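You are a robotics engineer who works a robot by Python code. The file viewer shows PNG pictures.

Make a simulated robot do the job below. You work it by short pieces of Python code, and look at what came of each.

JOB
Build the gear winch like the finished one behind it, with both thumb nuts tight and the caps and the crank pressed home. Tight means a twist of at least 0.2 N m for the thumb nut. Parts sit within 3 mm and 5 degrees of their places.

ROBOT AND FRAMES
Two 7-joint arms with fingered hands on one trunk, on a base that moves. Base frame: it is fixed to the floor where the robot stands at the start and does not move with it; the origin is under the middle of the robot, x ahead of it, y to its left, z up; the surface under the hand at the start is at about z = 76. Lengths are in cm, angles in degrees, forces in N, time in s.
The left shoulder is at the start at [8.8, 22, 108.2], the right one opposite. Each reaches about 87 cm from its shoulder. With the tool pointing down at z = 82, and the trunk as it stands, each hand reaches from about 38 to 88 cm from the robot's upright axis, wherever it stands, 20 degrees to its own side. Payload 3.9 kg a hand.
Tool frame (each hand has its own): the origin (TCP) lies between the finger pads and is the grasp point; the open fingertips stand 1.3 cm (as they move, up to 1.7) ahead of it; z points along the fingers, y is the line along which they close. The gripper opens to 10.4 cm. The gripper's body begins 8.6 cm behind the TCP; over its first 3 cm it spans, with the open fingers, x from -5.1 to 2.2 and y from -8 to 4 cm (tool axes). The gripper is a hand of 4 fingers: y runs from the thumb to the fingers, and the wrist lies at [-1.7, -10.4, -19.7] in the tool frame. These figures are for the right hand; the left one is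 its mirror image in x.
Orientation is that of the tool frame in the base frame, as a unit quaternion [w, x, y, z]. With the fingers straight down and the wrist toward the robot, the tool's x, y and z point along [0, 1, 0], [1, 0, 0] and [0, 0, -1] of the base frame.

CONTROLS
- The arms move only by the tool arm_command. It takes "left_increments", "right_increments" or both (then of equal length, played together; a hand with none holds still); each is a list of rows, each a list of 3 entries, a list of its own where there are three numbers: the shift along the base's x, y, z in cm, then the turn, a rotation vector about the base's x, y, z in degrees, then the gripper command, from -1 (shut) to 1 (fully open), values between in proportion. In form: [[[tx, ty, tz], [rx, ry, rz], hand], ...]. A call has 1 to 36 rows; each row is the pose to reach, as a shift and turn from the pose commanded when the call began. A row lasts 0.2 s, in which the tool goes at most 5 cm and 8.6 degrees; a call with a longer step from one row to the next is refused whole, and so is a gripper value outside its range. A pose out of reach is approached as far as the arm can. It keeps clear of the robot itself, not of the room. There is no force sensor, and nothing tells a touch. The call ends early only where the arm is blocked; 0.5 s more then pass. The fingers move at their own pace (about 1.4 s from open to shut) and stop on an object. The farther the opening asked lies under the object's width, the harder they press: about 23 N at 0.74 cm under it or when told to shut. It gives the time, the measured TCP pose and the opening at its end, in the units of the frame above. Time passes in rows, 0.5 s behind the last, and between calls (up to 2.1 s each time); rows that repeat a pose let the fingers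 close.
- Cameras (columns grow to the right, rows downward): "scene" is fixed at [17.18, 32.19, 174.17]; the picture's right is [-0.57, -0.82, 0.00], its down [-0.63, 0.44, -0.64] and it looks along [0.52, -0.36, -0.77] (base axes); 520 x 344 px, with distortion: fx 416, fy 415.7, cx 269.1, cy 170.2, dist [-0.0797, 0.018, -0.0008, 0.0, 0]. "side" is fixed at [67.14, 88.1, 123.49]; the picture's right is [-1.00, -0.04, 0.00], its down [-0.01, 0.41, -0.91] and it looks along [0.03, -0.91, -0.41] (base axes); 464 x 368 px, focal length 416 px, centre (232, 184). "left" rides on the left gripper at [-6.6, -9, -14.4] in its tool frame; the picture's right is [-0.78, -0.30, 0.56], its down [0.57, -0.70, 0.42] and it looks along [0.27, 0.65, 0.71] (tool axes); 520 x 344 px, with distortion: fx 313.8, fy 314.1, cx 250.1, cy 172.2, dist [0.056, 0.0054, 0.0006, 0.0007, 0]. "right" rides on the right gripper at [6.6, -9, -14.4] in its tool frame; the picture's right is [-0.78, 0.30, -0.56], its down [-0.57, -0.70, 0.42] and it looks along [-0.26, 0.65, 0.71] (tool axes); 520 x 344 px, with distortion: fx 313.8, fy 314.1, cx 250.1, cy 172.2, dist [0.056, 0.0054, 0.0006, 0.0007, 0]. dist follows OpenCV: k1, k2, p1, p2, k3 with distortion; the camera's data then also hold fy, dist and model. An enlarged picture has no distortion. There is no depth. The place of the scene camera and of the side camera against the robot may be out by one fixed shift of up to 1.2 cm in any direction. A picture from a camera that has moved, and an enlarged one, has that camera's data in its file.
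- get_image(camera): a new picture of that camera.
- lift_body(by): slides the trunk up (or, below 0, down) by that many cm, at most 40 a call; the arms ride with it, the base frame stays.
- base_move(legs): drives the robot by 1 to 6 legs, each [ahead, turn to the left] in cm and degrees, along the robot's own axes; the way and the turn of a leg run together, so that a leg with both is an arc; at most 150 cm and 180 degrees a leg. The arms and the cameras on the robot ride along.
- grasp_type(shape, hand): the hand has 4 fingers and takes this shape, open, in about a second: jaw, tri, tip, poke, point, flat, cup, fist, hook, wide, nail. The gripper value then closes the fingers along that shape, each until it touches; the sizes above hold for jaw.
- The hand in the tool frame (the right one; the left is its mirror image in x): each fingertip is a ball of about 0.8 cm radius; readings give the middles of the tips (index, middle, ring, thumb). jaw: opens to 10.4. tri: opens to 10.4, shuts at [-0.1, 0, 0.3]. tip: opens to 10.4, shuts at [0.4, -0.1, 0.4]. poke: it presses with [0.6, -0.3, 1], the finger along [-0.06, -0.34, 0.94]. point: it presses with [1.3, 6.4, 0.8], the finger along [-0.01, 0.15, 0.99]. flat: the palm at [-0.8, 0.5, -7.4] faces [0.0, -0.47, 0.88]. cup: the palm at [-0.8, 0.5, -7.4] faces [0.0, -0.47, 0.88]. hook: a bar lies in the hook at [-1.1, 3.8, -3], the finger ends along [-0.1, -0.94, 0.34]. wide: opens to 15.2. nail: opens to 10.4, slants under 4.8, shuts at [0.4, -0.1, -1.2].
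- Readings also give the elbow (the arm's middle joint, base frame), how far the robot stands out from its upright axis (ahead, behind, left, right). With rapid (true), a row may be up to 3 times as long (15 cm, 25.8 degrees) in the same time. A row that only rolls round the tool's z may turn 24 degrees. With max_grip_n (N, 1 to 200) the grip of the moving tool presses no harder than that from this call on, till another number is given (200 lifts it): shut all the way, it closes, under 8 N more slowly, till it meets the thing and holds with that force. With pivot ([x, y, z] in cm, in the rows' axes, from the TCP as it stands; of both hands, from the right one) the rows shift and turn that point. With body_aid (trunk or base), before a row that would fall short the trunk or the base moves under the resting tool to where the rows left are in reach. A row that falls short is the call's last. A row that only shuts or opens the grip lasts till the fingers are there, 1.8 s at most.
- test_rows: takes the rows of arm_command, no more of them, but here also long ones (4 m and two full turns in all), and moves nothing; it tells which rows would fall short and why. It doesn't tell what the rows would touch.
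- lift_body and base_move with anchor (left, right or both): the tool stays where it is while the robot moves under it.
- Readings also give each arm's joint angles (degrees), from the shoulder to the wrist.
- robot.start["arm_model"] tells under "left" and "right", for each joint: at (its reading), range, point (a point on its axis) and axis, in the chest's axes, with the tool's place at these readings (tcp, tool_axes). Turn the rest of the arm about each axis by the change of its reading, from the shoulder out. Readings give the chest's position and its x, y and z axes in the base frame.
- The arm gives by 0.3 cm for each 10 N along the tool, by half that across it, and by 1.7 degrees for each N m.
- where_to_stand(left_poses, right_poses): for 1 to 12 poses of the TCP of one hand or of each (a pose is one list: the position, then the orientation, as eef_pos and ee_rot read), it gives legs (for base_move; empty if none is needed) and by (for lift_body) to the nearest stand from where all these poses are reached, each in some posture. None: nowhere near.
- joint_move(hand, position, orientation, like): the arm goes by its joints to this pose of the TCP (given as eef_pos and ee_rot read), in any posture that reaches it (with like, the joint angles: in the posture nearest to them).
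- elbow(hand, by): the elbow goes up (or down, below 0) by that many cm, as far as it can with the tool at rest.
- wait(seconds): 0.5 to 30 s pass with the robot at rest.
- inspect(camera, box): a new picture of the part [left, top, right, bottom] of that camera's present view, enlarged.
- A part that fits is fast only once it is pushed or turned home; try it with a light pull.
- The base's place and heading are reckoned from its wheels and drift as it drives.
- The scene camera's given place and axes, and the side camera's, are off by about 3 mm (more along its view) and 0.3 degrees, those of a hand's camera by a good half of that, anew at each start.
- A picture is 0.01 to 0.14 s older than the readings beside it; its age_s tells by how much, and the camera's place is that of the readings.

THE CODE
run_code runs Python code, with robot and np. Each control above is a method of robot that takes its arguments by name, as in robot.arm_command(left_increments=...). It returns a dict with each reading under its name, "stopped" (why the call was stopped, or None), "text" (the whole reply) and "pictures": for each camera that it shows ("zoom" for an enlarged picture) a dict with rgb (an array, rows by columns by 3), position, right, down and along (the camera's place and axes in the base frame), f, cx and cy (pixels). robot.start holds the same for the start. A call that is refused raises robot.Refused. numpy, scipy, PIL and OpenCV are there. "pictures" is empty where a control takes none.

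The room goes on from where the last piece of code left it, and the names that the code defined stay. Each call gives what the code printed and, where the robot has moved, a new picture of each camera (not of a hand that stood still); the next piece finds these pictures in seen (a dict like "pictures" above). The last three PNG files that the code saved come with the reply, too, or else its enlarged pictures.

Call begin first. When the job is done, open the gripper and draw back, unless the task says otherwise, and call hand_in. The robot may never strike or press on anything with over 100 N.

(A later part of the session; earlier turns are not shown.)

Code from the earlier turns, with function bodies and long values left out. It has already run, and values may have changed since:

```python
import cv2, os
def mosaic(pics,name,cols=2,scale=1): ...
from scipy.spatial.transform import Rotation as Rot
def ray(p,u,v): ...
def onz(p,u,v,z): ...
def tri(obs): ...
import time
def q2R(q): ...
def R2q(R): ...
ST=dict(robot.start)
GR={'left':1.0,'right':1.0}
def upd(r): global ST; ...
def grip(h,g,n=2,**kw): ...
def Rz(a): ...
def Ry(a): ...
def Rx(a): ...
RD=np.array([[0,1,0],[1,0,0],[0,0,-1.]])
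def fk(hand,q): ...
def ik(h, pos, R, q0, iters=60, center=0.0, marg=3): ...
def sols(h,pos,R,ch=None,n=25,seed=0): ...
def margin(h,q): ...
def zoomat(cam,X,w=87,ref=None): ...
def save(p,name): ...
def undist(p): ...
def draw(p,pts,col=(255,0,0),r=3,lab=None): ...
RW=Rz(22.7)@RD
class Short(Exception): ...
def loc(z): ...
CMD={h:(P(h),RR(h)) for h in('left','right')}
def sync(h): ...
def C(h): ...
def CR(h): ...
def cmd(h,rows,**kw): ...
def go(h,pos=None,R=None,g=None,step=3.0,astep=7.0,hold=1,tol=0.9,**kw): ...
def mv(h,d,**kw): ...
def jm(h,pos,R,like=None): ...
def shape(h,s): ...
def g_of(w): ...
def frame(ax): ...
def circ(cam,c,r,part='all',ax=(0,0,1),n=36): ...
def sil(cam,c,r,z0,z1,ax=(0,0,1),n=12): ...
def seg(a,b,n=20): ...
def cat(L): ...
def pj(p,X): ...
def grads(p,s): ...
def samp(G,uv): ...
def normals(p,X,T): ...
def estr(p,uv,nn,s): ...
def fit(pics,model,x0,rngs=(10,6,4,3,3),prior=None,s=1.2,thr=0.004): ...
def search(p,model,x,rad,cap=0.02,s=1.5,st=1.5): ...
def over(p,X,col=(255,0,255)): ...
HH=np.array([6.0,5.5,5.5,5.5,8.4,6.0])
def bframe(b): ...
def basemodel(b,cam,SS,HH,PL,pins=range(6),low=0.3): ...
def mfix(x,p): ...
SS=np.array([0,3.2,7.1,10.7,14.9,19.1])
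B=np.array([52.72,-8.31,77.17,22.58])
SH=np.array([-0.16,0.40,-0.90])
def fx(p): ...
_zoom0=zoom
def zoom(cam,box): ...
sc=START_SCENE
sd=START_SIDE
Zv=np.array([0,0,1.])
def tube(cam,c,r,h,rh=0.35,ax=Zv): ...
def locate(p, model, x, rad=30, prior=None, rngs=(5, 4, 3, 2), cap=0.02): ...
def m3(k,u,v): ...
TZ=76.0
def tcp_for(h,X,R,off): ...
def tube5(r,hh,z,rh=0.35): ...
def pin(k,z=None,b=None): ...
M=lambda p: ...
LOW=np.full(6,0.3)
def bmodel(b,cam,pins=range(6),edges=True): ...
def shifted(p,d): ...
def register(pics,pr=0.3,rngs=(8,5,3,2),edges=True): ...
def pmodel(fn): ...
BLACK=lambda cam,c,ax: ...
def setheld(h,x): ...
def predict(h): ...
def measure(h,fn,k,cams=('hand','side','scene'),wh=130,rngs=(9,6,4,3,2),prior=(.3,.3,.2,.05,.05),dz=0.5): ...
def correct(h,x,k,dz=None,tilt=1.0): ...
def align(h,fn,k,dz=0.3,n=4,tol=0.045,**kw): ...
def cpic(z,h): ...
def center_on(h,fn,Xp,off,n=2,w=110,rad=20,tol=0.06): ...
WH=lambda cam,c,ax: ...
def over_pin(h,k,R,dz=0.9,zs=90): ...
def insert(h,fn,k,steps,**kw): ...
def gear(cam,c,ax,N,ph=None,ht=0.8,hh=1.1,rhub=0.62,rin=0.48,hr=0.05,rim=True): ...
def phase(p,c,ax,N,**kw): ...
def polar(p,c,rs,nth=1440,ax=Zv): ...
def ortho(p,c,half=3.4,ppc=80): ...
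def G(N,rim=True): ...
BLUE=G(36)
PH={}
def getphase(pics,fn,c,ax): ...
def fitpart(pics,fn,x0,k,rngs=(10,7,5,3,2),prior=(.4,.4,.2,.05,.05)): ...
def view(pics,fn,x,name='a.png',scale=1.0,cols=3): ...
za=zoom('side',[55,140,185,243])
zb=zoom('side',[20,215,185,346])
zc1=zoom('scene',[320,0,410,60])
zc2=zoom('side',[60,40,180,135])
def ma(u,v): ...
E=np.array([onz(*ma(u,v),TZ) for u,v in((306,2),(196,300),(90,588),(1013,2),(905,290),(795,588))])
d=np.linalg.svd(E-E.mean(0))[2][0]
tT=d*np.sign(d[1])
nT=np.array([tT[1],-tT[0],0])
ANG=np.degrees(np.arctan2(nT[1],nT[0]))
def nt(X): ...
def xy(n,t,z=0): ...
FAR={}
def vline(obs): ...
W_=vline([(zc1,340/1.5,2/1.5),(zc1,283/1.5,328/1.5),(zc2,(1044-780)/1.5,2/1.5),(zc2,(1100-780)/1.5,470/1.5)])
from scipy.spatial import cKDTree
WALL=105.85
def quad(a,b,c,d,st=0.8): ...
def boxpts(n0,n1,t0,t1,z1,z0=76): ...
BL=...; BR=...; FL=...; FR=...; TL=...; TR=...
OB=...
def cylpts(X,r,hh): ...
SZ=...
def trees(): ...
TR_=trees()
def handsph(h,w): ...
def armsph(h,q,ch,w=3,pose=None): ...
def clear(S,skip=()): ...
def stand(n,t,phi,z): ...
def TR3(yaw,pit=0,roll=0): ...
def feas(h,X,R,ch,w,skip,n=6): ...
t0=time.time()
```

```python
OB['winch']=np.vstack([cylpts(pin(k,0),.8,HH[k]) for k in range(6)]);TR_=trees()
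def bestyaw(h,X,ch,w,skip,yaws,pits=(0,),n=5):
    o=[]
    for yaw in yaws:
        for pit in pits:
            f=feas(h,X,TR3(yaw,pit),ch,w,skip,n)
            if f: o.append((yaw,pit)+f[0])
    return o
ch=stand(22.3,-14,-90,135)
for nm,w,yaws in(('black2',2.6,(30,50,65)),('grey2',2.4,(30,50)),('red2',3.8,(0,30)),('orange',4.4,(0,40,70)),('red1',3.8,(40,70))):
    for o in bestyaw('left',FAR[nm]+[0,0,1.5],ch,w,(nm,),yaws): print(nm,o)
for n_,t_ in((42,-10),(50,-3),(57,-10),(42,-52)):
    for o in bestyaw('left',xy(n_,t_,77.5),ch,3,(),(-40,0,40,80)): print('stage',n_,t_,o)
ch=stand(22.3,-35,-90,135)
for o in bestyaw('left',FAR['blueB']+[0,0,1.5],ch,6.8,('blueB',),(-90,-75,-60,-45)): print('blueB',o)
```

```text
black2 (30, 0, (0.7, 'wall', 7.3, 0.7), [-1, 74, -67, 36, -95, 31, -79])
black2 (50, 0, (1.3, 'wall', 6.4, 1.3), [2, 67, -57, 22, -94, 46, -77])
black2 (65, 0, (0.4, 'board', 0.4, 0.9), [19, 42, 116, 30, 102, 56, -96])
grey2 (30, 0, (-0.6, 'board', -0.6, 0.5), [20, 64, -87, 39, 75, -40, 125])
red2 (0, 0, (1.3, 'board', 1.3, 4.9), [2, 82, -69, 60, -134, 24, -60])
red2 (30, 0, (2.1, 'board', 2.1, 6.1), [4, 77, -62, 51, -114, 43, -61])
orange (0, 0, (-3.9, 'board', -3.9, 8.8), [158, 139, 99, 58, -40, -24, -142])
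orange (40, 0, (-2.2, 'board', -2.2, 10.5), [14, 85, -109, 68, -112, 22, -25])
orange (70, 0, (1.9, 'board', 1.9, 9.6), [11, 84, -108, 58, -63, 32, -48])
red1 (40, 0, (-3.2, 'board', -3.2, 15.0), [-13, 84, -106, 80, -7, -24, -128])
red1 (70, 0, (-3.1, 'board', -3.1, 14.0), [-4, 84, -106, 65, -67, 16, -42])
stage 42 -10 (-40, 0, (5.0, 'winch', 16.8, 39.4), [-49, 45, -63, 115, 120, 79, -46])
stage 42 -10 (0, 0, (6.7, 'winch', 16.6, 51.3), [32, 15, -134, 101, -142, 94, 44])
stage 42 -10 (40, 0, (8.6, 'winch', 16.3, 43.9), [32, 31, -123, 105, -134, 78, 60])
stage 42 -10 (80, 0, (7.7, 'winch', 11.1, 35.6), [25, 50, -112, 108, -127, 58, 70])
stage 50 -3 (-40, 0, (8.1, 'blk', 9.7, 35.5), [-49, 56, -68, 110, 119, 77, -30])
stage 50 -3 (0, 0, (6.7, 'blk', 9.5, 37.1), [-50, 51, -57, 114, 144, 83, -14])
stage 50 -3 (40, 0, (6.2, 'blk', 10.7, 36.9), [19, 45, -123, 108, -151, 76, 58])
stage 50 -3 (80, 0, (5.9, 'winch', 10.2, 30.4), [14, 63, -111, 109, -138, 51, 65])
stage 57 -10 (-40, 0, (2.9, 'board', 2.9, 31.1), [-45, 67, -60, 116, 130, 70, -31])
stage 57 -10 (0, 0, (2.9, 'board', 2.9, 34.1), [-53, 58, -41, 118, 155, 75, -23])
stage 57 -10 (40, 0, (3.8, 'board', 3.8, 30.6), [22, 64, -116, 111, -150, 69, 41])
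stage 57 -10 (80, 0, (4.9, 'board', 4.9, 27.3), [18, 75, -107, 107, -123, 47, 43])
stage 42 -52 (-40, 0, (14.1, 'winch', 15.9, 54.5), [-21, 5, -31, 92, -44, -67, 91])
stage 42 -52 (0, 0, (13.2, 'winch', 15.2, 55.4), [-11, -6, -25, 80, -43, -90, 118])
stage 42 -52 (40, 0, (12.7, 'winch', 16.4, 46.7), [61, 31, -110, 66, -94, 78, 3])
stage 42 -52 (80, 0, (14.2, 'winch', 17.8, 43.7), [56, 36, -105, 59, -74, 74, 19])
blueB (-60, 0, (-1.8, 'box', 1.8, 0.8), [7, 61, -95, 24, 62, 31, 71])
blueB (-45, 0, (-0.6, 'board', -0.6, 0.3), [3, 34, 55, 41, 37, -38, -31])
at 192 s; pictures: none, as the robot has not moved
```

```python
def ikw(h,X,R,ch,q0,center=0,iters=40):
    c,Rc=ch;return ik(h,Rc.T@(np.array(X)-c),Rc.T@R,q0,iters=iters,center=center)
def clear3(S,skip=(),nh=27):
    wall=float(np.min(WALL-S[:,:3]@nT-S[:,3]));small=99;big=99;ks=''
    for k,t in TR_.items():
        if k in skip: continue
        d=t.query(S[:,:3],distance_upper_bound=25)[0]-S[:,3]
        big=min(big,d[22:].min())
        if d[:22].min()<small: small=d[:22].min();ks=k
    return round(wall,1),round(float(small),1),ks,round(float(big),1)
def plan(h,X,w,skip,n0=18.5,seeds=None,it=260,yawr=(-100,100),pitr=(0,0),phir=(45,95),seed=0):
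    rs=np.random.RandomState(seed);sg=1 if h=='right' else -1;tX=nt(X)[1]
    lo=np.array([tX-45,phir[0],118,yawr[0],pitr[0]]);hi=np.array([tX+45,phir[1],146,yawr[1],pitr[1]])
    def ev(v,q0):
        ch=stand(n0,v[0],sg*v[1],v[2]);q,e=ikw(h,X,TR3(v[3],v[4]),ch,q0)
        if e>0.1: return -50-e,q,None
        c=clear3(armsph(h,q,ch,w),skip)
        s=min(c[0]*3.5,c[1]*3.5,c[3],(margin(h,q)-8)/3,(q[3]-20)/2.5,(abs(q[5])-10)/2.5,8)+0.01*c[3]-0.03*abs(v[4])
        return s,q,c
    res=[]
    for q0 in seeds or ([0,70,-60,40,-95,40,-70],[30,30,-40,40,10,-40,60]):
        bs=(-99,np.array(q0,float),None);bv=None
        for i in range(it):
            v=rs.uniform(lo,hi) if (i<50 or bv is None) else np.clip(bv+rs.randn(5)*(hi-lo)*rs.choice([.02,.05,.12]),lo,hi)
            o=ev(v,(np.array(q0,float) if i<50 else bs[1])+rs.randn(7)*4)
            if o[0]>bs[0]: bs=o;bv=v
        res.append((round(bs[0],1),bv.round(1),bs[1].round(0),bs[2]))
    return res
t0=time.time()
for nm,w,sk in(('red1',3.8,()),('grey1',2.4,()),('red2',3.8,()),('white2',2.4,()),('orange',4.4,('red1',)),('black2',2.6,('white2','red2')),('grey2',2.4,('white2','red2')),('blueB',6.8,('grey2',)),('nutB',3.8,('red2','grey2'))):
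    for o in plan('right',FAR[nm]+[0,0,1.5],w,(nm,)+sk): print(nm,*o)
print(time.time()-t0)
```

```text
red1 3.6 [  1.9  80.4 120.6 -63.6   0. ] [-17. 112. -58.  89. -90.  44. -40.] (15.2, 1.1, 'drum', 3.6)
red1 3.6 [ -7.1  80.8 133.6 -63.3   0. ] [-21.  36.   8.  75.  12. -85. 129.] (15.4, 1.1, 'drum', 3.6)
grey1 8.1 [  7.2  94.  122.9 -34.4   0. ] [-11. 107. -71.  79. -97.  30. -52.] (10.6, 3.4, 'knob', 8.1)
grey1 7.0 [ 17.6  83.9 132.8 -61.    0. ] [-28.  39.  14.  70.  16. -76. 122.] (11.4, 2.0, 'knob', 6.9)
red2 6.6 [-28.4  84.2 120.3 -78.2   0. ] [-30. 101. -48.  60. -68.  52. -60.] (3.9, 2.5, 'plate', 6.5)
red2 4.2 [-47.4  62.3 120.9 100.    0. ] [  52.   76. -126.   45.   29.   54.   57.] (2.7, 1.9, 'white2', 4.2)
white2 6.2 [-22.3  84.4 118.4 -79.3   0. ] [-35. 103. -42.  61. -67.  54. -59.] (3.4, 2.0, 'red2', 6.1)
white2 3.8 [-39.9  69.3 118.6 100.    0. ] [  44.   87. -118.   52.   28.   54.   56.] (2.5, 2.0, 'black2', 3.8)
orange 5.3 [ -11.1   84.9  121.2 -100.     0. ] [-26.  98. -50.  60. -62.  64. -44.] (4.2, 3.8, 'bridge', 5.2)
orange 2.7 [-32.7  71.2 123.4 100.    0. ] [  51.   84. -129.   63.   41.   45.   46.] (6.8, 3.7, 'bridge', 2.7)
black2 6.0 [-26.   87.9 121.  -60.1   0. ] [-16.  95. -64.  48. -65.  44. -78.] (1.7, 5.7, 'bridge', 6.6)
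black2 0.4 [-45.6  83.6 118.4  70.4   0. ] [-16.  86. -19.  49. 148. -38. -62.] (0.1, 6.2, 'bridge', 3.8)
grey2 5.7 [-44.3  90.4 119.4 -60.8   0. ] [-17.  96. -59.  47. -67.  49. -76.] (1.6, 2.5, 'nutB', 6.7)
grey2 0.1 [-62.8  84.7 118.2  73.4   0. ] [ -8.  83. -19.  44. 140. -42. -61.] (-0.0, 1.8, 'nutB', 6.8)
blueB 1.7 [-70.6  73.  122.5 -71.5   0. ] [  30.   73.  -61.   30. -106.   74.  -66.] (0.5, 3.1, 'box', 1.7)
blueB 1.7 [-57.1  84.9 130.3 -71.5   0. ] [-13.  51.  12.  36.  28. -68. 114.] (0.5, 3.1, 'box', 1.7)
nutB 7.2 [-40.6  82.7 120.9 -68.    0. ] [-18. 100. -56.  60. -76.  49. -63.] (4.4, 2.1, 'plate', 7.1)
nutB 1.1 [-46.4  64.1 127.1  32.6   0. ] [-20.  74. -22.  76.  42. -14.  52.] (3.5, 0.9, 'plate', 1.1)
21.97128200531006
at 192 s; pictures: none, as the robot has not moved
```

```python
ODO=[0.0,np.zeros(3)]
def P(h): return Rz(ODO[0])@np.array(ST[h+'_eef_pos'],float)+ODO[1]
def RR(h): return Rz(ODO[0])@q2R(ST[h+'_ee_rot'])
def chest(): return Rz(ODO[0])@np.array(ST['chest position'],float)+ODO[1],Rz(ODO[0])@np.array(ST['chest axes'],float).T
def basepose():
    x,y,a=ST['robot x, y, heading'];return Rz(ODO[0])@np.array([x,y,0.])+ODO[1],a+ODO[0]
def wpic(p):
    q=dict(p);R=Rz(ODO[0]);q['position']=R@p['position']+ODO[1]
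    for k in('right','down','along'): q[k]=R@p[k]
    return q
def zoom(cam,box):
    p=_zoom0(cam,box);return fx(p) if cam in('scene','side') else wpic(p)
def img(cam):
    p=robot.get_image(camera=cam)['pictures'][cam];return fx(p) if cam in('scene','side') else wpic(p)
def fixodo(d,a=0,about=np.zeros(3)):
    # things were seen at +d (and turned by a about 'about') from their true places: undo that
    R=Rz(-a);f=lambda X:R@(X-about-d)+about
    ODO[1]=f(ODO[1]);ODO[0]-=a
    for h in CMD: CMD[h]=(f(CMD[h][0]),R@CMD[h][1])
def cmd(h,rows,**kw):
    Ri=Rz(-ODO[0]);raw=[[(Ri@np.array(a,float)).tolist(),(Ri@np.array(b,float)).tolist(),float(g)] for a,b,g in rows]
    r=upd(robot.arm_command(**{h+'_increments':raw},**kw));GR[h]=rows[-1][2]
    p,R=CMD[h];CMD[h]=(p+np.array(rows[-1][0]),Rot.from_rotvec(rows[-1][1],degrees=True).as_matrix()@R)
    if r.get('stopped'): sync(h)
    return r
def jm(h,pos,R,like=None):
    kw={} if like is None else dict(like=[float(x) for x in like]);Ri=Rz(-ODO[0])
    r=upd(robot.joint_move(hand=h,position=(Ri@(np.array(pos,float)-ODO[1])).tolist(),orientation=R2q(Ri@R),**kw));CMD[h]=(np.array(pos,float),R.copy())
    if r.get('stopped') or np.linalg.norm(P(h)-pos)>0.9: sync(h);raise Short('jm')
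    return r
def JQ(h): return np.array(ST[h+'_joint angles'],float)
def show(h): print(h,P(h),'nt',nt(P(h)),'open',ST[h+'_opening'],'J',JQ(h).round(0).astype(int).tolist())
def lift(by):
    r=upd(robot.lift_body(by=float(by)))
    for h in CMD: CMD[h]=(CMD[h][0]+[0,0,by],CMD[h][1])
    if r.get('stopped') or abs(P('right')[2]-C('right')[2])>0.6: sync('left');sync('right');print(r['text'][:200]);raise Short('lift')
def liftto(z):
    d=z-chest()[0][2]
    if abs(d)>0.3: lift(d)
def wrap(a): return (a+180)%360-180
def drive(legs):
    r=upd(robot.base_move(legs=[[float(a),float(b)] for a,b in legs]));sync('left');sync('right')
    if r.get('stopped'): print(r['text'][:400]);raise Short('base')
def bshow():
    p,a=basepose();print('base nt',nt(p),'phi',round(wrap(a-ANG),1),'chest z',round(chest()[0][2],1))
def goto(n,t,phi,back=None):
    p,a=basepose();d=xy(n,t)-p;L=np.linalg.norm(d[:2]);hd=np.degrees(np.arctan2(d[1],d[0]));fin=ANG+phi
    cost=lambda x:abs(wrap(x-a))+abs(wrap(fin-x))
    if back is None: back=cost(hd+180)<cost(hd)
    if back: hd+=180;L=-L
    if abs(L)>0.7: drive([[0,wrap(hd-a)],[L,0]])
    a=basepose()[1]
    if abs(wrap(fin-a))>0.4: drive([[0,wrap(fin-a)]])
    bshow()
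def jpath(h,q1,w=4,n=14):
    q0=JQ(h);ch=chest();cs=[];lo=999
    for s in np.linspace(0,1,n):
        S=armsph(h,q0+(np.array(q1)-q0)*s,ch,w);cs.append(clear3(S));lo=min(lo,(S[:,2]-S[:,3]).min())
    return min(c[0] for c in cs),min(min(c[1],c[3]) for c in cs),round(lo,1)
def jmq(h,q):
    # joint move to the pose of posture q, after a check of the straight way in joint space
    c,Rc=chest();p,R,_,_=fk(h,q);cl=jpath(h,q)
    if min(cl[:2])<3.5: raise Short(f'joint path {cl}')
    u,_,vt=np.linalg.svd(Rc@R);return jm(h,c+Rc@p,u@vt,q)
# park postures
ch0=(np.zeros(3),np.eye(3))
QL,e=ikw('left',(34,42,-14),Rz(10)@RD,ch0,[5,50,0,120,50,-70,20],center=6);print(QL,e)
QR,e=ikw('right',(48,-34,-17),Rz(15)@RD,ch0,[3,55,0,120,50,-70,10],center=3);print(QR,e)
print(jpath('left',QL));jmq('left',QL);show('left')
for sd_ in range(3):
    for o in plan('right',FAR['red1']+[0,0,1.5],3.8,('red1',),seed=sd_+1,it=400): print(*o)
```

```text
[-36.86  48.99  51.62 141.    65.6  -88.38  27.33] 8.280157437696392
[ -4.55  63.62  15.19 133.89  64.72 -79.93  18.39] 0.0011714949892312745
(37.1, 99.0, np.float64(105.9))
left [ 33.2   48.59 112.51] nt [41.67 41.55] open 10.38 J [-36, 48, 52, 141, 65, -89, 27]
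3.6 [-15.3  95.  137.6 -63.4   0. ] [ -3.  72. -61.  44. -94.  53. -46.] (15.4, 1.1, 'drum', 3.6)
3.6 [ -4.8  65.9 141.3 -63.1   0. ] [  4.  29.  -5.  47.   0. -73. 127.] (15.4, 1.1, 'drum', 3.6)
3.6 [  5.8  91.7 134.1 -63.    0. ] [-26.  84. -64.  62. -89.  31. -43.] (15.4, 1.1, 'drum', 3.6)
3.6 [ 37.3  58.5 128.8 -63.    0. ] [-47.  56.   5.  74.  29. -51. 115.] (15.5, 1.1, 'drum', 3.6)
3.6 [ 18.2  73.4 135.8 -63.1   0. ] [ -14.   82.  -65.   59. -105.   34.  -46.] (15.4, 1.1, 'drum', 3.6)
3.6 [ 17.2  46.6 127.9 -63.5   0. ] [-13.  46.  -7.  86.  11. -84. 116.] (15.3, 1.1, 'drum', 3.6)
at 196 s; pictures: scene, left, side
```

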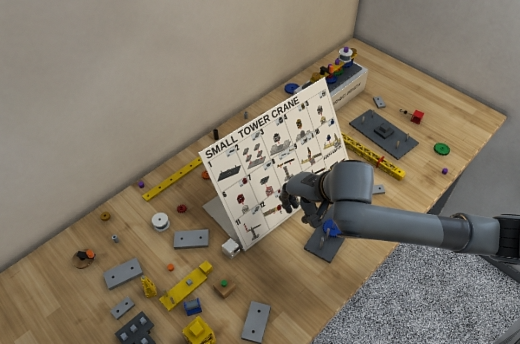

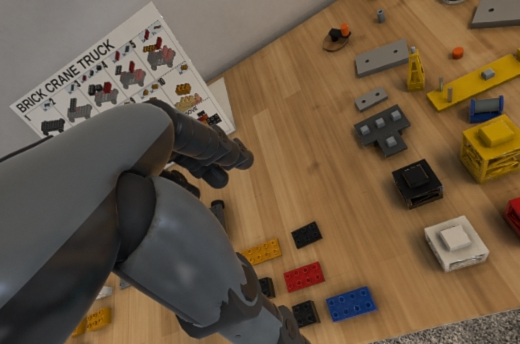

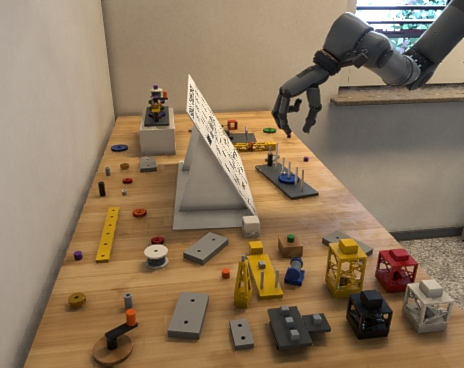

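```python
h='right'
def cl_now(h,w,skip=(),dz=0): 
    c,Rc=chest();return clear3(armsph(h,JQ(h),(c+[0,0,dz],Rc),w,pose=(P(h)+[0,0,dz],RR(h))),skip)
def approach(X,w,v,q,skip=(),n0=18.5,hov=8,back=0,drv=True,roll=0):
    R=TR3(v[3],v[4],roll)
    if drv:
        if chest()[0][2]<133: liftto(135)
        goto(n0,v[0],v[1])
    liftto(min(148,v[2]+27));dzc=chest()[0][2]-v[2]
    Xh=np.array(X,float)+[0,0,hov+dzc]-nT*back;Xt=Xh.copy();Xt[2]=max(Xh[2],114);Xt-=nT*max(0,Xt@nT-92)
    q1,e=ikw(h,Xh,R,chest(),q);q1,e=ikw(h,Xt,R,chest(),q1);print('top',q1.round(0),round(e,2),jpath(h,q1,w))
    if e>0.2: raise Short('ik')
    grip(h,g_of(w),1);jmq(h,q1);go(h,Xh,R);show(h)
    cs=[cl_now(h,w,skip,-d) for d in np.linspace(0,dzc,8)];print('descent',min(c[0] for c in cs),min(c[1] for c in cs),min(c[3] for c in cs))
    if min(c[3] for c in cs)<3 or min(c[0] for c in cs)<3: raise Short('tight')
    lift(-dzc);go(h,np.array(X,float)+[0,0,hov]-nT*back,R,hold=2);show(h)
go(h,[50,-25,108],Rz(15)@RD);print(jpath(h,QR));jmq(h,QR)
RED=G(16,rim=False)
approach(FAR['red1']+[0,0,1.4],3.8,[17,47,128,-63,0],[-13,46,-7,86,11,-84,116],hov=9)
print(cl_now(h,3.8))
z=zoomat(h,FAR['red1'],260);z2=zoomat('side',P(h)+[0,0,-4],110);mosaic([draw(z,[FAR[k]+[0,0,SZ[k][1]] for k in('red1','drum','orange')]),draw(z2,[P(h)+RR(h)@np.array(f) for f in ST['right_fingertips']])],'a.png',scale=1.3)
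```

```text
(55.4, 21.8, np.float64(102.4))
base nt [19.57 16.5 ] phi 46.8 chest z 135.0
top [ -20.   53.   10.  110.   20. -105.  110.] 0.01 (14.5, 11.8, np.float64(112.8))
right [ 85.06  15.78 106.48] nt [86.51 -0.35] open 3.77 J [-18, 48, 3, 101, 13, -96, 111]
descent 15.4 2.6 4.0
right [84.96 15.77 86.33] nt [86.41 -0.34] open 3.77 J [-18, 48, 3, 101, 13, -96, 111]
(15.5, 2.5, 'board', 4.0)
at 216 s; pictures: scene, right, left, side, a.png
```

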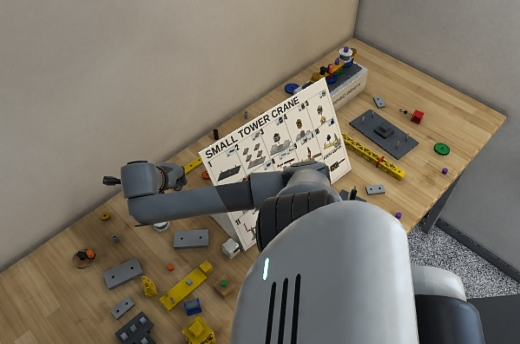

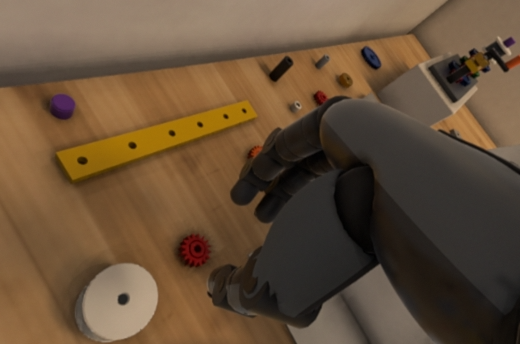

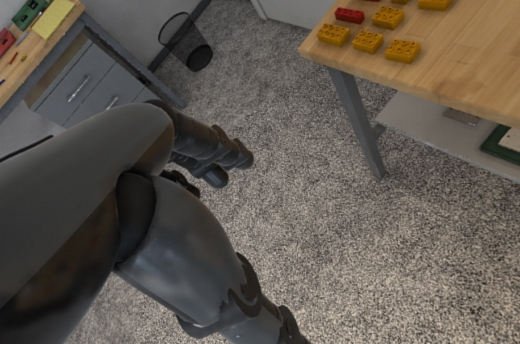

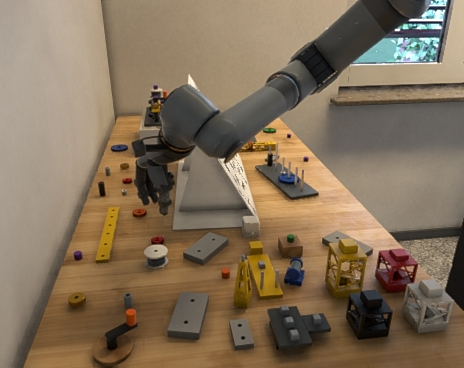

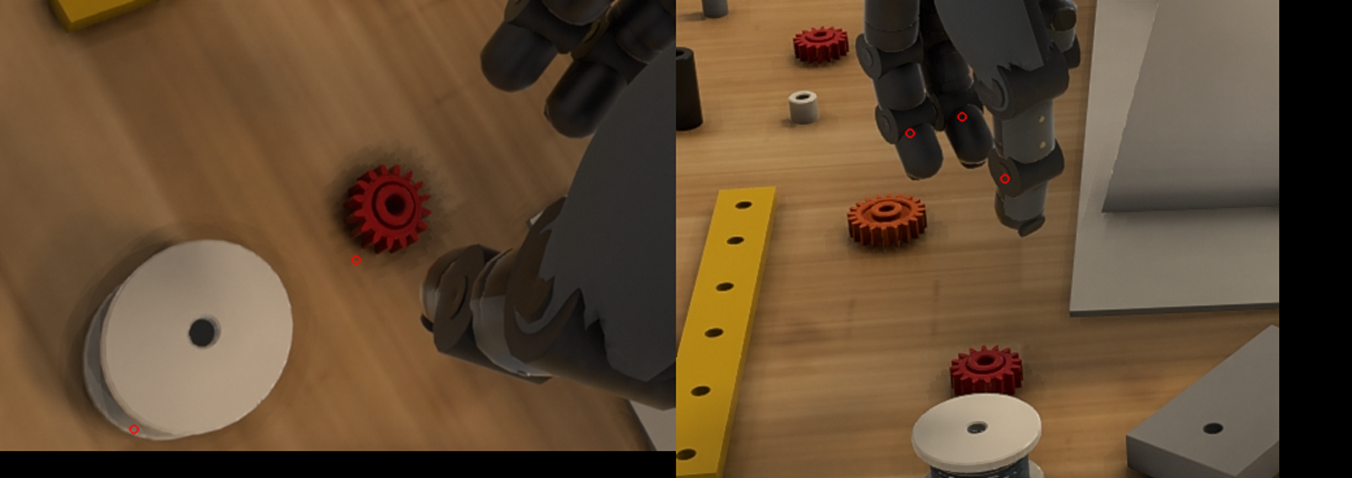

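```python
SZ['drum']=(2.2,2.6);FAR['drum']=np.r_[(np.array([84.03,21.86,0])+SH)[:2],TZ]
PRESENT=set(SZ)-{'knob'}|{'bridge'}
def farmodel(cam):
    L=[]
    for k in PRESENT:
        if k=='bridge':
            a,b=FAR['brA'],FAR['brB'];u=(b-a)/np.linalg.norm(b-a);v=np.cross(Zv,u);a=a-u*1.35+Zv*.8;b=b+u*1.35+Zv*.8
            s=np.sign((a-cam)@v);L+=[seg(a+s*v*.9,b+s*v*.9,20),seg(a-s*v*.9-Zv*.8,b-s*v*.9-Zv*.8,20)]
            L+=[circ(cam,FAR['brA']+u*x+Zv*.8,.35,n=6) for x in SS];continue
        r,hh=SZ[k];r=r-0.12 if k[:3] in('red','ora','blu') else r;c=FAR[k]
        L+=[circ(cam,c+Zv*hh,r,'far',n=24),circ(cam,c+Zv*(0.4 if 'nut' in k else 0),r,'near',n=24),sil(cam,c,r,.3,hh,n=3)]
    L.append(seg(xy(104.4,-70,TZ),xy(104.4,40,TZ),50))
    return cat(L)
def handmask(p):
    m=np.ones(p['rgb'].shape[:2],np.uint8);cv2.fillPoly(m,[np.array([[225,190],[270,125],[335,92],[520,150],[520,344],[200,344],[200,270]])],0);return m
def coarse(p,XT,about,rad=4.0,angs=(-3,-1.5,0,1.5,3),st=0.2,s=1.6):
    X,T=XT;m=handmask(p);gx,gy=grads(p,s);q=dict(p);q[('_g',s)]=(gx*m[...,None],gy*m[...,None])
    o=np.arange(-rad,rad+.01,st);D=np.stack(np.meshgrid(o,o),-1).reshape(-1,2);D=np.c_[D,np.zeros(len(D))];bs=[]
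    front=((X-p['position'])@p['along'])>5;uv=pj(p,X);k=front&(uv[:,0]>-40)&(uv[:,0]<560)&(uv[:,1]>-40)&(uv[:,1]<384);X=X[k];T=T[k]
    for a in angs:
        Xa=(X-about)@Rz(a).T+about;_,nn=normals(p,Xa,T@Rz(a).T);uv=pj(p,(Xa[None]+D[:,None]).reshape(-1,3)).reshape(len(D),len(X),2)
        sc_=np.minimum(estr(q,uv,nn[None],s),0.02).sum(1);i=sc_.argmax();far=np.linalg.norm(D-D[i],axis=1)>0.8;bs.append((sc_[i],D[i],a,sc_[far].max()))
    b=max(bs,key=lambda b:b[0]);return b[1],b[2],b[0]/max(x[3] for x in bs),q
def localize(h,modelfn,about,rad=4.0,apply=True):
    p=undist(img(h));about=np.array([about[0],about[1],0.]);XT=modelfn(p['position']);d,a,ratio,q=coarse(p,XT,about,rad)
    k=((XT[0]-p['position'])@p['along'])>5;X,T=XT[0][k],XT[1][k]
    md=lambda x,p:((X-about)@Rz(x[2]).T+about+[x[0],x[1],0],T@Rz(x[2]).T)
    x,n=fit([q],md,[d[0],d[1],a],rngs=(3,2,2),s=1.6,prior=[1,1,2]);print(' loc',x,'ratio',round(ratio,2),n)
    o=over(p,md(x,p)[0])
    if ratio<1.12: save(o,'a.png');raise Short('unsure')
    if apply: fixodo(np.array([x[0],x[1],0]),x[2],about)
    return o
o=localize(h,farmodel,FAR['red1']);bshow();show(h)
z2=zoomat('side',P(h)+[0,0,-4],110);mosaic([o,draw(z2,[P(h)+RR(h)@np.array(f) for f in ST['right_fingertips']])],'a.png',scale=1.3)
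```

```text
loc [ 0.94 -1.67 -1.72] ratio 1.31 [231]
base nt [18.42 16.29] phi 48.6 chest z 128.0
right [83.97 17.41 86.33] nt [85.74  1.46] open 3.77 J [-18, 48, 3, 101, 13, -96, 111]
at 216 s; pictures: a.png
```

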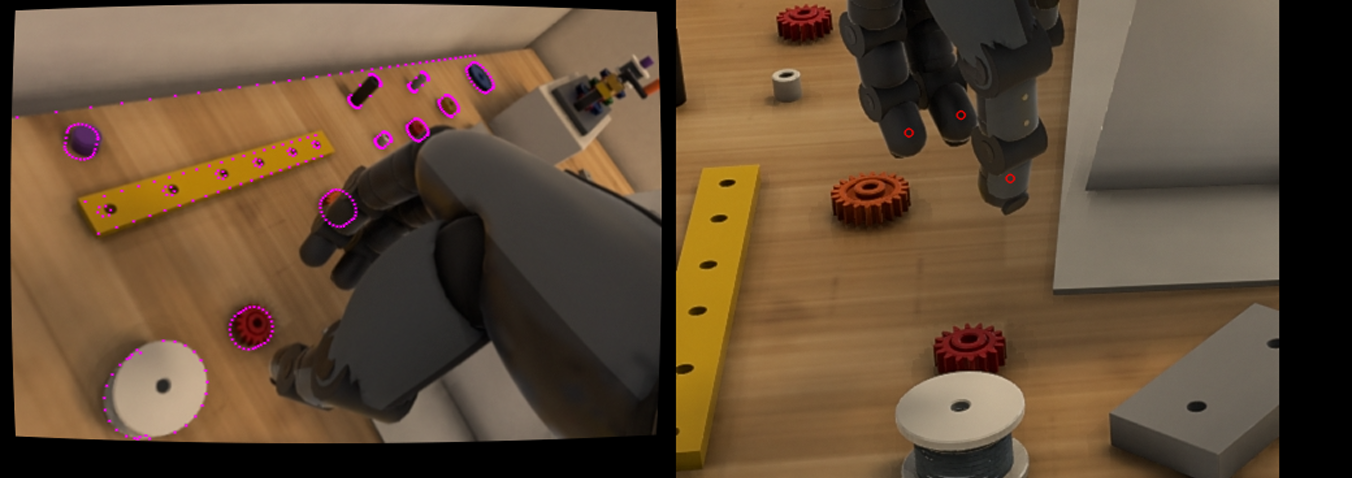

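```python
def pick(fn,Xp,R,w,dia,off=(-0.1,0.15,.38),zg=77.38,zw=110,force=5,skip=(),name='a.png',rad=16):
    Xp=np.array(Xp,float);t=tcp_for(h,np.r_[Xp[:2],zg-0.38],R,off)
    go(h,t+[0,0,4.5],R,g=g_of(w),step=1.5,hold=2)
    z=zoomat(h,Xp+[0,0,.6],zw);x,q=locate(z,lambda x,p:fn(p['position'],np.array([x[0],x[1],Xp[2]]),Zv),Xp[:2],40);print(' seen',x-Xp[:2],q)
    o0=over(z,fn(z['position'],np.r_[x,Xp[2]],Zv)[0])
    if np.linalg.norm(x-Xp[:2])>0.7: save(o0,name);raise Short('far off')
    Xp[:2]=x;t=tcp_for(h,np.r_[Xp[:2],zg-0.38],R,off)
    go(h,t+[0,0,2.2],R,step=1.2);print(' clear',cl_now(h,w,skip,-2.2));go(h,t+[0,0,0.25],R,step=0.8,hold=2)
    Xp,o1=center_on(h,fn,Xp,off,w=zw,rad=rad);mv(h,[0,0,-0.25]);print(' z',round(P(h)[2],2),round(C(h)[2],2))
    grip(h,g_of(dia+0.3),1,max_grip_n=force);grip(h,-1,4,max_grip_n=force);setheld(h,np.r_[Xp,0,0])
    mv(h,[0,0,2.4],step=0.8);print(' open',ST['right_opening'],ST['right_fingertips'])
    z2=zoomat(h,predict(h)[:3]+[0,0,.8],zw);o2=over(z2,fn(z2['position'],predict(h)[:3],Zv)[0])
    mosaic([o0,o1,o2],name,cols=3)
pick(RED,FAR['red1'],TR3(-63),3.7,2.4,zw=120,skip=('red1',))
```

```text
seen [ 0.16 -0.3 ] [33]
 clear (15.1, 1.2, 'drum', 3.5)
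 part [84.91 15.14] [30] off [-0.29 -0.02]
 part [84.85 14.95] [32] off [-0.16  0.11]
 part [84.87 14.98] [31] off [ 0.04 -0.01]
 z 77.31 77.38
 open 1.77 [[0.79, 1.69, 0.42], [-1.12, 1.43, 0.28], [-3.01, -0.44, -6.33], [0.0, -1.67, 0.25]]
at 225 s; pictures: scene, right, side, a.png
```

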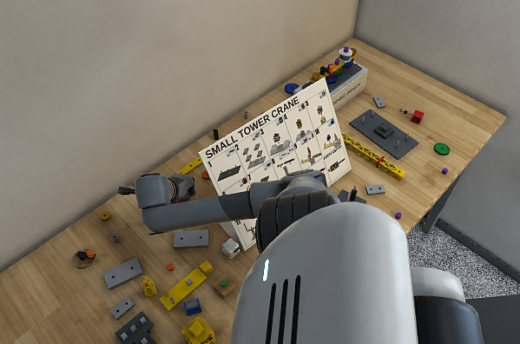

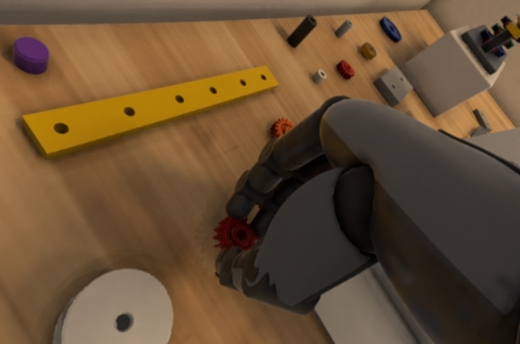

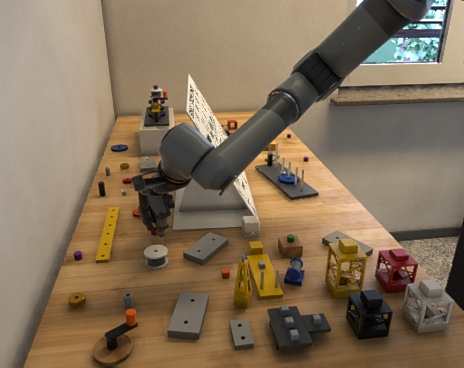

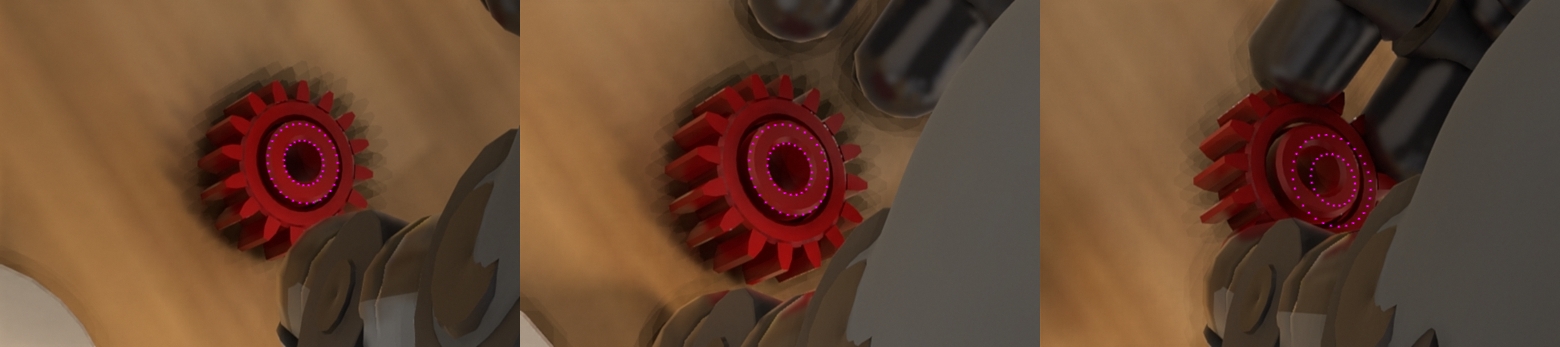

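```python
PL=[-1.85,20.75,-3.92,3.92]
def gone(k):
    PRESENT.discard(k);OB.pop(k,None);TR_.pop(k,None)
def winchmodel(cam):
    o,u,v=bframe(B);c=[o+u*PL[0]+v*PL[2],o+u*PL[1]+v*PL[2],o+u*PL[1]+v*PL[3],o+u*PL[0]+v*PL[3]];nn=[-v,u,v,-u];L=[bmodel(B,cam,edges=False)]
    for i in range(4):
        a,b=c[i],c[(i+1)%4];dz=-1.0 if (cam-a)@nn[i]>0 else 0;L.append(seg(a+Zv*dz,b+Zv*dz,int(np.linalg.norm(b-a)*3.5)+20))
    return cat(L)
HOME=(0.15,0.07,-ANG)
def retreat(w=3):
    z=chest()[0][2];cs=[cl_now(h,w,(),d) for d in np.linspace(1,148-z,8)];print('ascent',min(c[0] for c in cs),min(c[1] for c in cs),min(c[3] for c in cs))
    liftto(148);X=C(h);X[2]=max(X[2],114);X-=nT*max(0,X@nT-92);go(h,X,step=2);jmq(h,QR);liftto(135)
def home():
    goto(*HOME);liftto(129.2);go(h,[50,-29,104],RW);o=localize(h,winchmodel,pin(2),rad=5);bshow()
    p,a=basepose()
    if abs(wrap(a))>3.5 or np.linalg.norm(p[:2])>4: print('stand off')
    go(h,[51,-26,93],RW,hold=2);o=localize(h,winchmodel,pin(2),rad=1.5);show(h);return o
gone('red1');retreat();o=home();save(o,'a.png');print(ST['right_fingertips'])
```

```text
ascent 15.7 1.4 3.2
base nt [-0.41  0.01] phi -9.2 chest z 135.2
 loc [-0.49  0.75  1.55] ratio 1.3 [420]
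base nt [0.6  0.57] phi -10.7 chest z 129.2
 loc [-0.02  0.06 -0.07] ratio 1.36 [327]
right [ 51.02 -25.83  93.01] nt [ 45.32 -34.89] open 1.79 J [-2, 52, -17, 122, 40, -59, 13]
[[0.79, 1.69, 0.42], [-1.12, 1.43, 0.28], [-3.01, -0.44, -6.33], [0.0, -1.67, 0.25]]
at 244 s; pictures: scene, right, left, side, a.png
```

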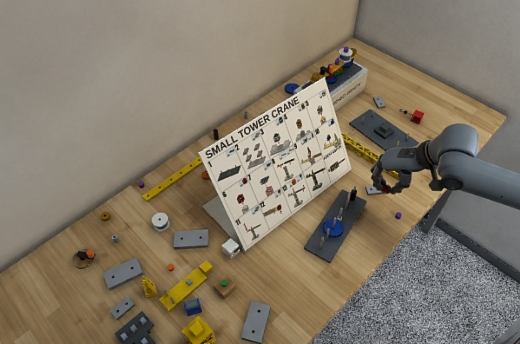

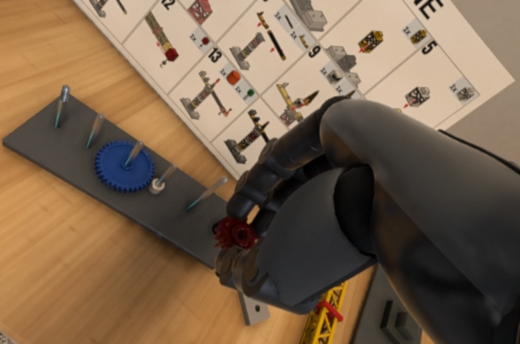

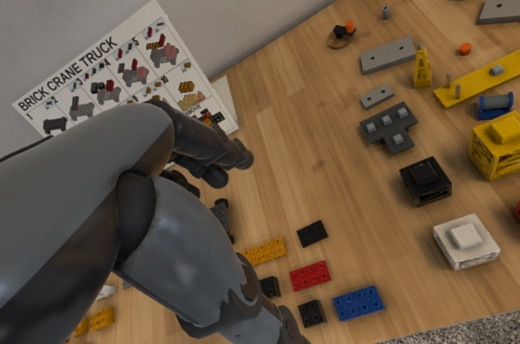

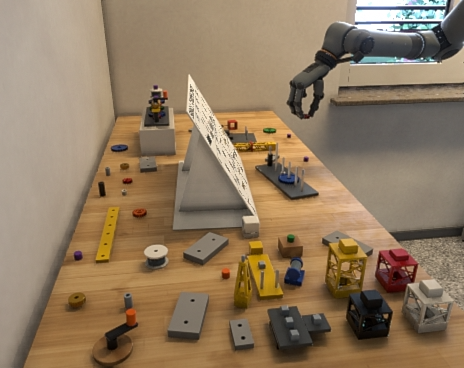

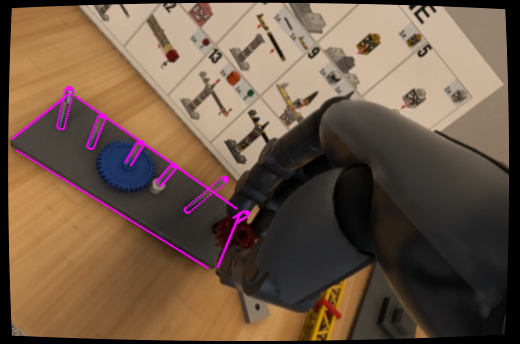

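```python
def refresh(h,fn,zw=120,rad=28):
    x0=predict(h);z=cpic(zoomat(h,x0[:3]+[0,0,.8],zw),h)
    x,q=locate(z,lambda x,p:fn(p['position'],np.array([x[0],x[1],x0[2]]),np.array([x0[3],x0[4],1.])),x0[:2],rad);print(' in hand moved',x-x0[:2],q)
    setheld(h,np.r_[x,x0[2:]])
def RED(cam,c,ax,ph=None):
    a=gear(cam,c,ax,16,ph,0.9,1.08,0.60,rim=False);w=frame(ax)[2]
    return cat([circ(cam,np.array(c)+w*0.9,0.735,'all',w,n=32),a])
RED.N=16
zb_=zoomat('scene',pin(2,1),60);(zb_,),d,q=register([zb_],0.05,(4,3,2),False)
xb=fitpart([zb_],BLUE,np.r_[pin(2,0),0,0],2,rngs=(4,3,2),prior=(.05,.05,.02,.005,.005));PH['A2_0']=PH['last']
refresh(h,RED);over_pin(h,1,RW)
x,pics=measure(h,RED,1,wh=120);view(pics,RED,x)
```

```text
part-pin [ 0.05 -0.04 -5.49] tilt [-0.2  0. ] inl [171] phase 5.7 (1.50)
 in hand moved [ 0.11 -0.04] [41]
part-pin [-0.13 -0.07  0.9 ] tilt [0.6 4.6] inl [53, 28, 43] phase 1.1 (1.25)
at 247 s; pictures: scene, right, side, a.png
```

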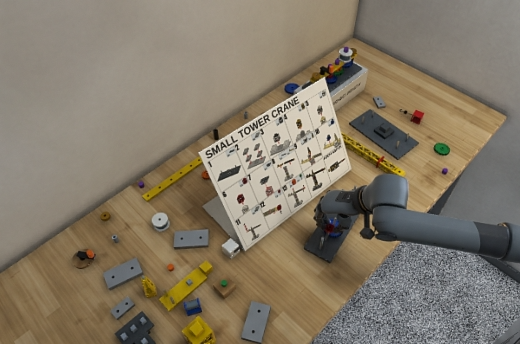

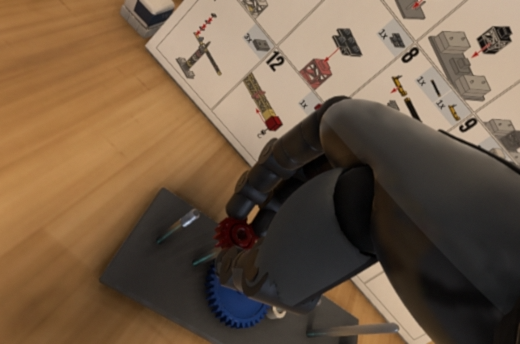

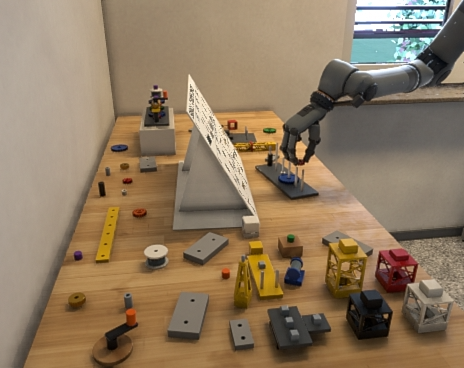

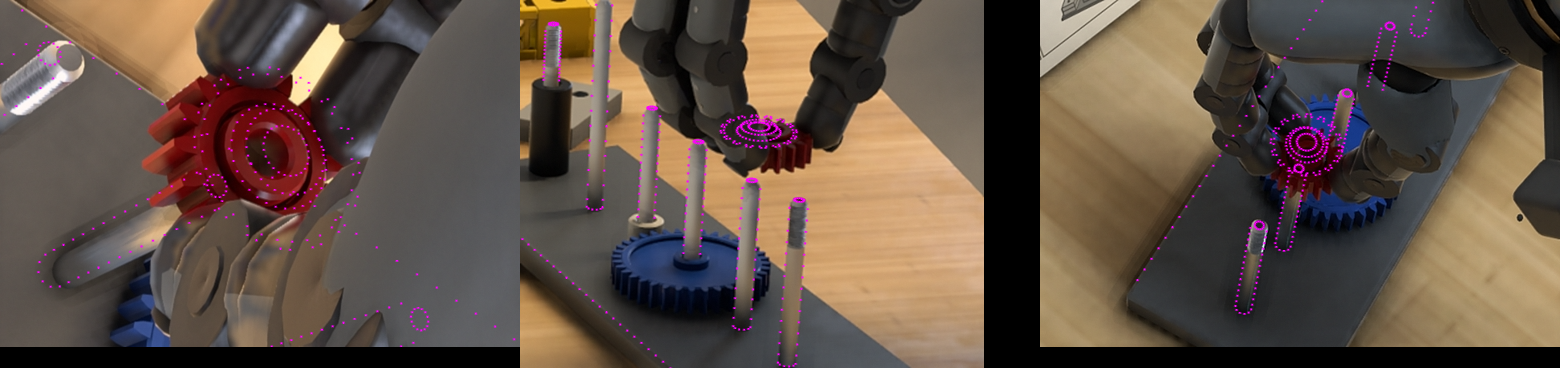

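```python
def score3(pics,XTs,D,s,cap=0.02):
    tot=np.zeros(len(D))
    for p,(X,T) in zip(pics,XTs):
        uv,nn=normals(p,X,T);H,W=p['rgb'].shape[:2];k=(uv[:,0]>-30)&(uv[:,0]<W+30)&(uv[:,1]>-30)&(uv[:,1]<H+30)&((X-p['position'])@p['along']>3)
        if k.sum()<3: continue
        X=X[k];nn=nn[k];uv=pj(p,(X[None]+D[:,None]).reshape(-1,3)).reshape(len(D),len(X),2)
        tot+=np.minimum(estr(p,uv,nn[None],s),cap).sum(1)
    return tot
def grid3(pics,XTs,rad,radz,st=0.05,s=1.5,cap=0.012):
    o=np.arange(-rad,rad+1e-6,st);oz=np.arange(-radz,radz+1e-6,st*1.3);D=np.stack(np.meshgrid(o,o,oz),-1).reshape(-1,3)
    sc_=score3(pics,XTs,D,s,cap)*(1-0.06*((D/[rad,rad,max(radz,.01)])**2).sum(1));return D[sc_.argmax()]
def register(pics,pr=0.3,rngs=(4,3,2),edges=True):
    XT=[winchmodel(p['position']) if edges else bmodel(B,p['position'],edges=False) for p in pics];d=np.zeros(3)
    if edges: d=grid3(pics,XT,0.48,0.24,st=0.06)
    idx={id(p):i for i,p in enumerate(pics)}
    x,q=fit(pics,lambda x,p:(XT[idx[id(p)]][0]+x,XT[idx[id(p)]][1]),d,rngs=(4,3,2),prior=[pr]*3)
    return [shifted(p,x) for p in pics],x,q
def measure(h,fn,k,cams=('hand','side','scene'),wh=130,rngs=(5,4,3,2),prior=(.3,.3,.2,.05,.05),dz=0.5,rad=0.2,radz=0.2):
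    x0=predict(h);Xb=x0[:3];pics=[];info=[]
    if 'hand' in cams:
        z1=zoomat(h,Xb+[0,0,dz],wh);z3=zoom(h,[10,150,290,335] if h=='right' else [210,150,490,335])
        (a1,a3),d,q=register([z1,z3]);pics.append(a1);info.append((d.round(2).tolist(),q));measure.a3=a3
    for c,w in(('side',62),('scene',75)):
        if c in cams:
            (a,),d,q=register([zoomat(c,Xb+[0,0,-1],w)],0.03,(4,3,2),False);pics.append(a);info.append((d.round(2).tolist(),q))
    if max(np.abs(i[0]).max() for i in info)>0.3: print(' reg',info)
    measure.info=info
    x0[:3]+=grid3(pics,[pmodel(fn)(x0,p) for p in pics],rad,radz,st=0.04 if rad<0.35 else 0.05)
    x=fitpart(pics,fn,x0,k,rngs,prior);setheld(h,x);return x,pics
setheld(h,np.r_[x[:3],0,0])
t0=time.time();x,pics=measure(h,RED,1,wh=120,rad=0.55,radz=0.3);print(measure.info,time.time()-t0);view(pics+[measure.a3],RED,x,cols=2,scale=1.3)
```

```text
part-pin [-0.55  0.27  0.92] tilt [-0.1  2.7] inl [52, 84, 81] phase 4.0 (1.26)
[([0.21, -0.2, 0.21], [55, 144]), ([-0.0, 0.02, -0.02], [197]), ([0.06, -0.06, 0.0], [107])] 4.465290307998657
at 247 s; pictures: a.png
```

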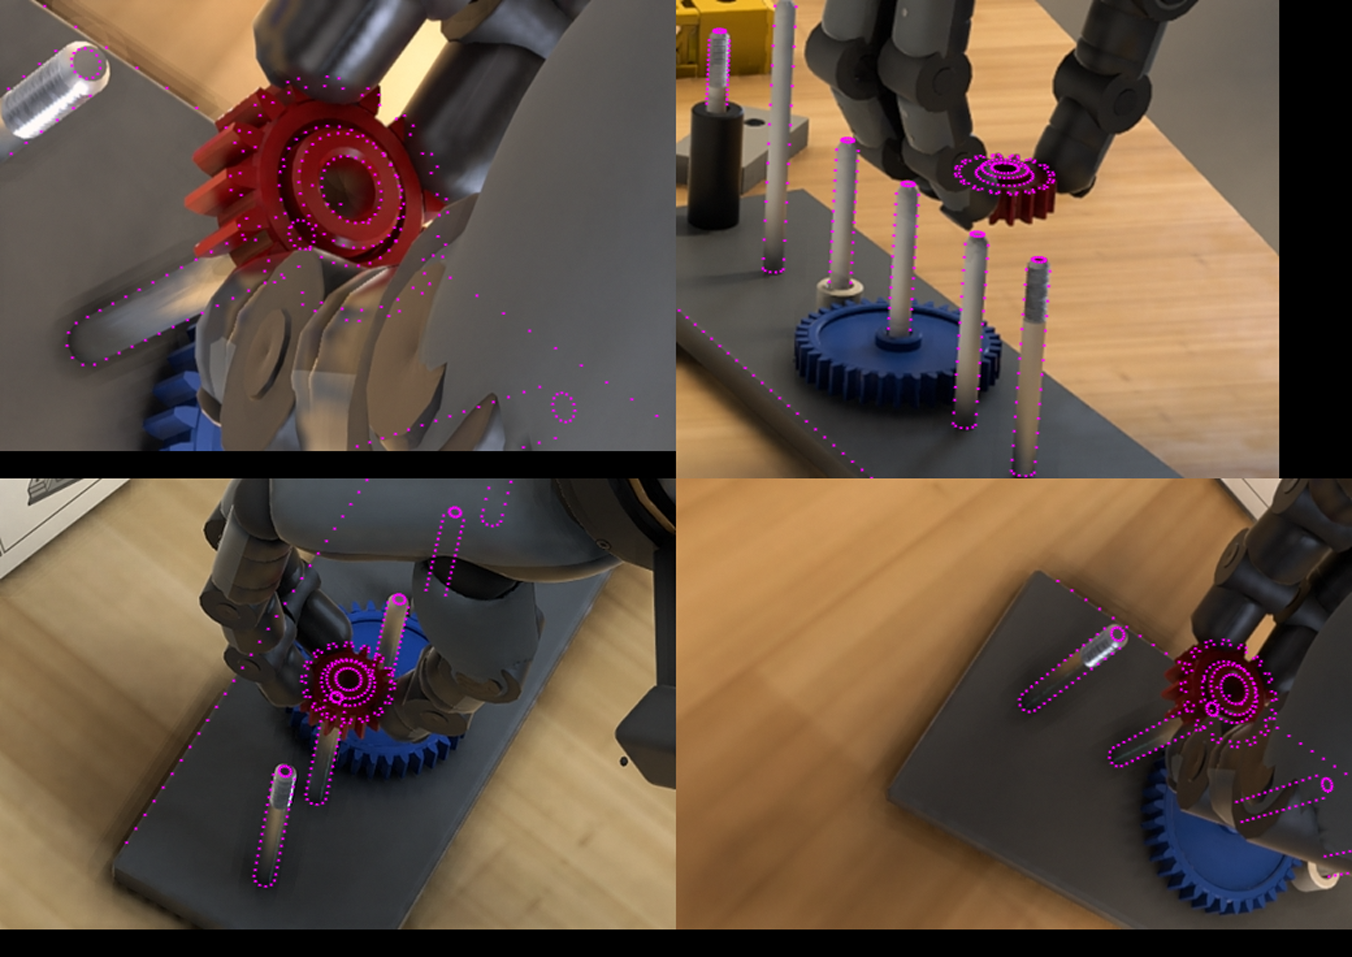

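```python
correct(h,x,1,0.4,tilt=0.7);x,pics=align(h,RED,1,wh=120)
x,pics=insert(h,RED,1,(0.55,0.5,1.6,1.7),wh=120)
view(pics,RED,x,name='b.png')
grip(h,g_of(3.8),3);mv(h,[0,0,10],step=2);LOW[1]=1.2
go(h,[50,-26,92],RW)
def check(fn,k,z0,name='a.png',prior=(.1,.1,.5,.03,.03),radz=0.9):
    ps=[register([zoomat(c,pin(k,z0+1),w)],0.03,(4,3,2),False)[0][0] for c,w in(('side',50),('scene',60))]
    ps.append(register([zoomat(h,pin(k,z0+1),130),zoom(h,[10,60,290,245])])[0][0])
    x0=np.r_[pin(k,z0),0,0];D=np.c_[np.zeros((40,2)),np.linspace(-0.15,radz+.3,40)];x0[:3]+=D[score3(ps,[pmodel(fn)(x0,p) for p in ps],D,1.5,0.012).argmax()]
    x=fitpart(ps,fn,x0,k,rngs=(3,2,2),prior=prior);print('height above plate',round(x[2]-B[2],2),'wanted',z0);view(ps,fn,x,name);return x
x=check(RED,1,0)
```

```text
part-pin [-0.01 -0.03  0.44] tilt [-0.9  0.4] inl [65, 78, 95] phase 2.9 (1.31)
part-pin [ 0.02  0.04 -0.04] tilt [-4.2  0.5] inl [64, 40, 75] phase 2.6 (1.24)
Traceback (most recent call last):
  File "code51", line 3, in <module>
    x,pics=insert(h,RED,1,(0.55,0.5,1.6,1.7),wh=120)
           ~~~~~~^^^^^^^^^^^^^^^^^^^^^^^^^^^^^^^^^^^
  File "code32", line 7, in insert
    view(pics,fn,x);raise Short('resists')
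                    ^^^^^^^^^^^^^^^^^^^^^^
Short: resists
at 249 s; pictures: scene, right, side, a.png
```

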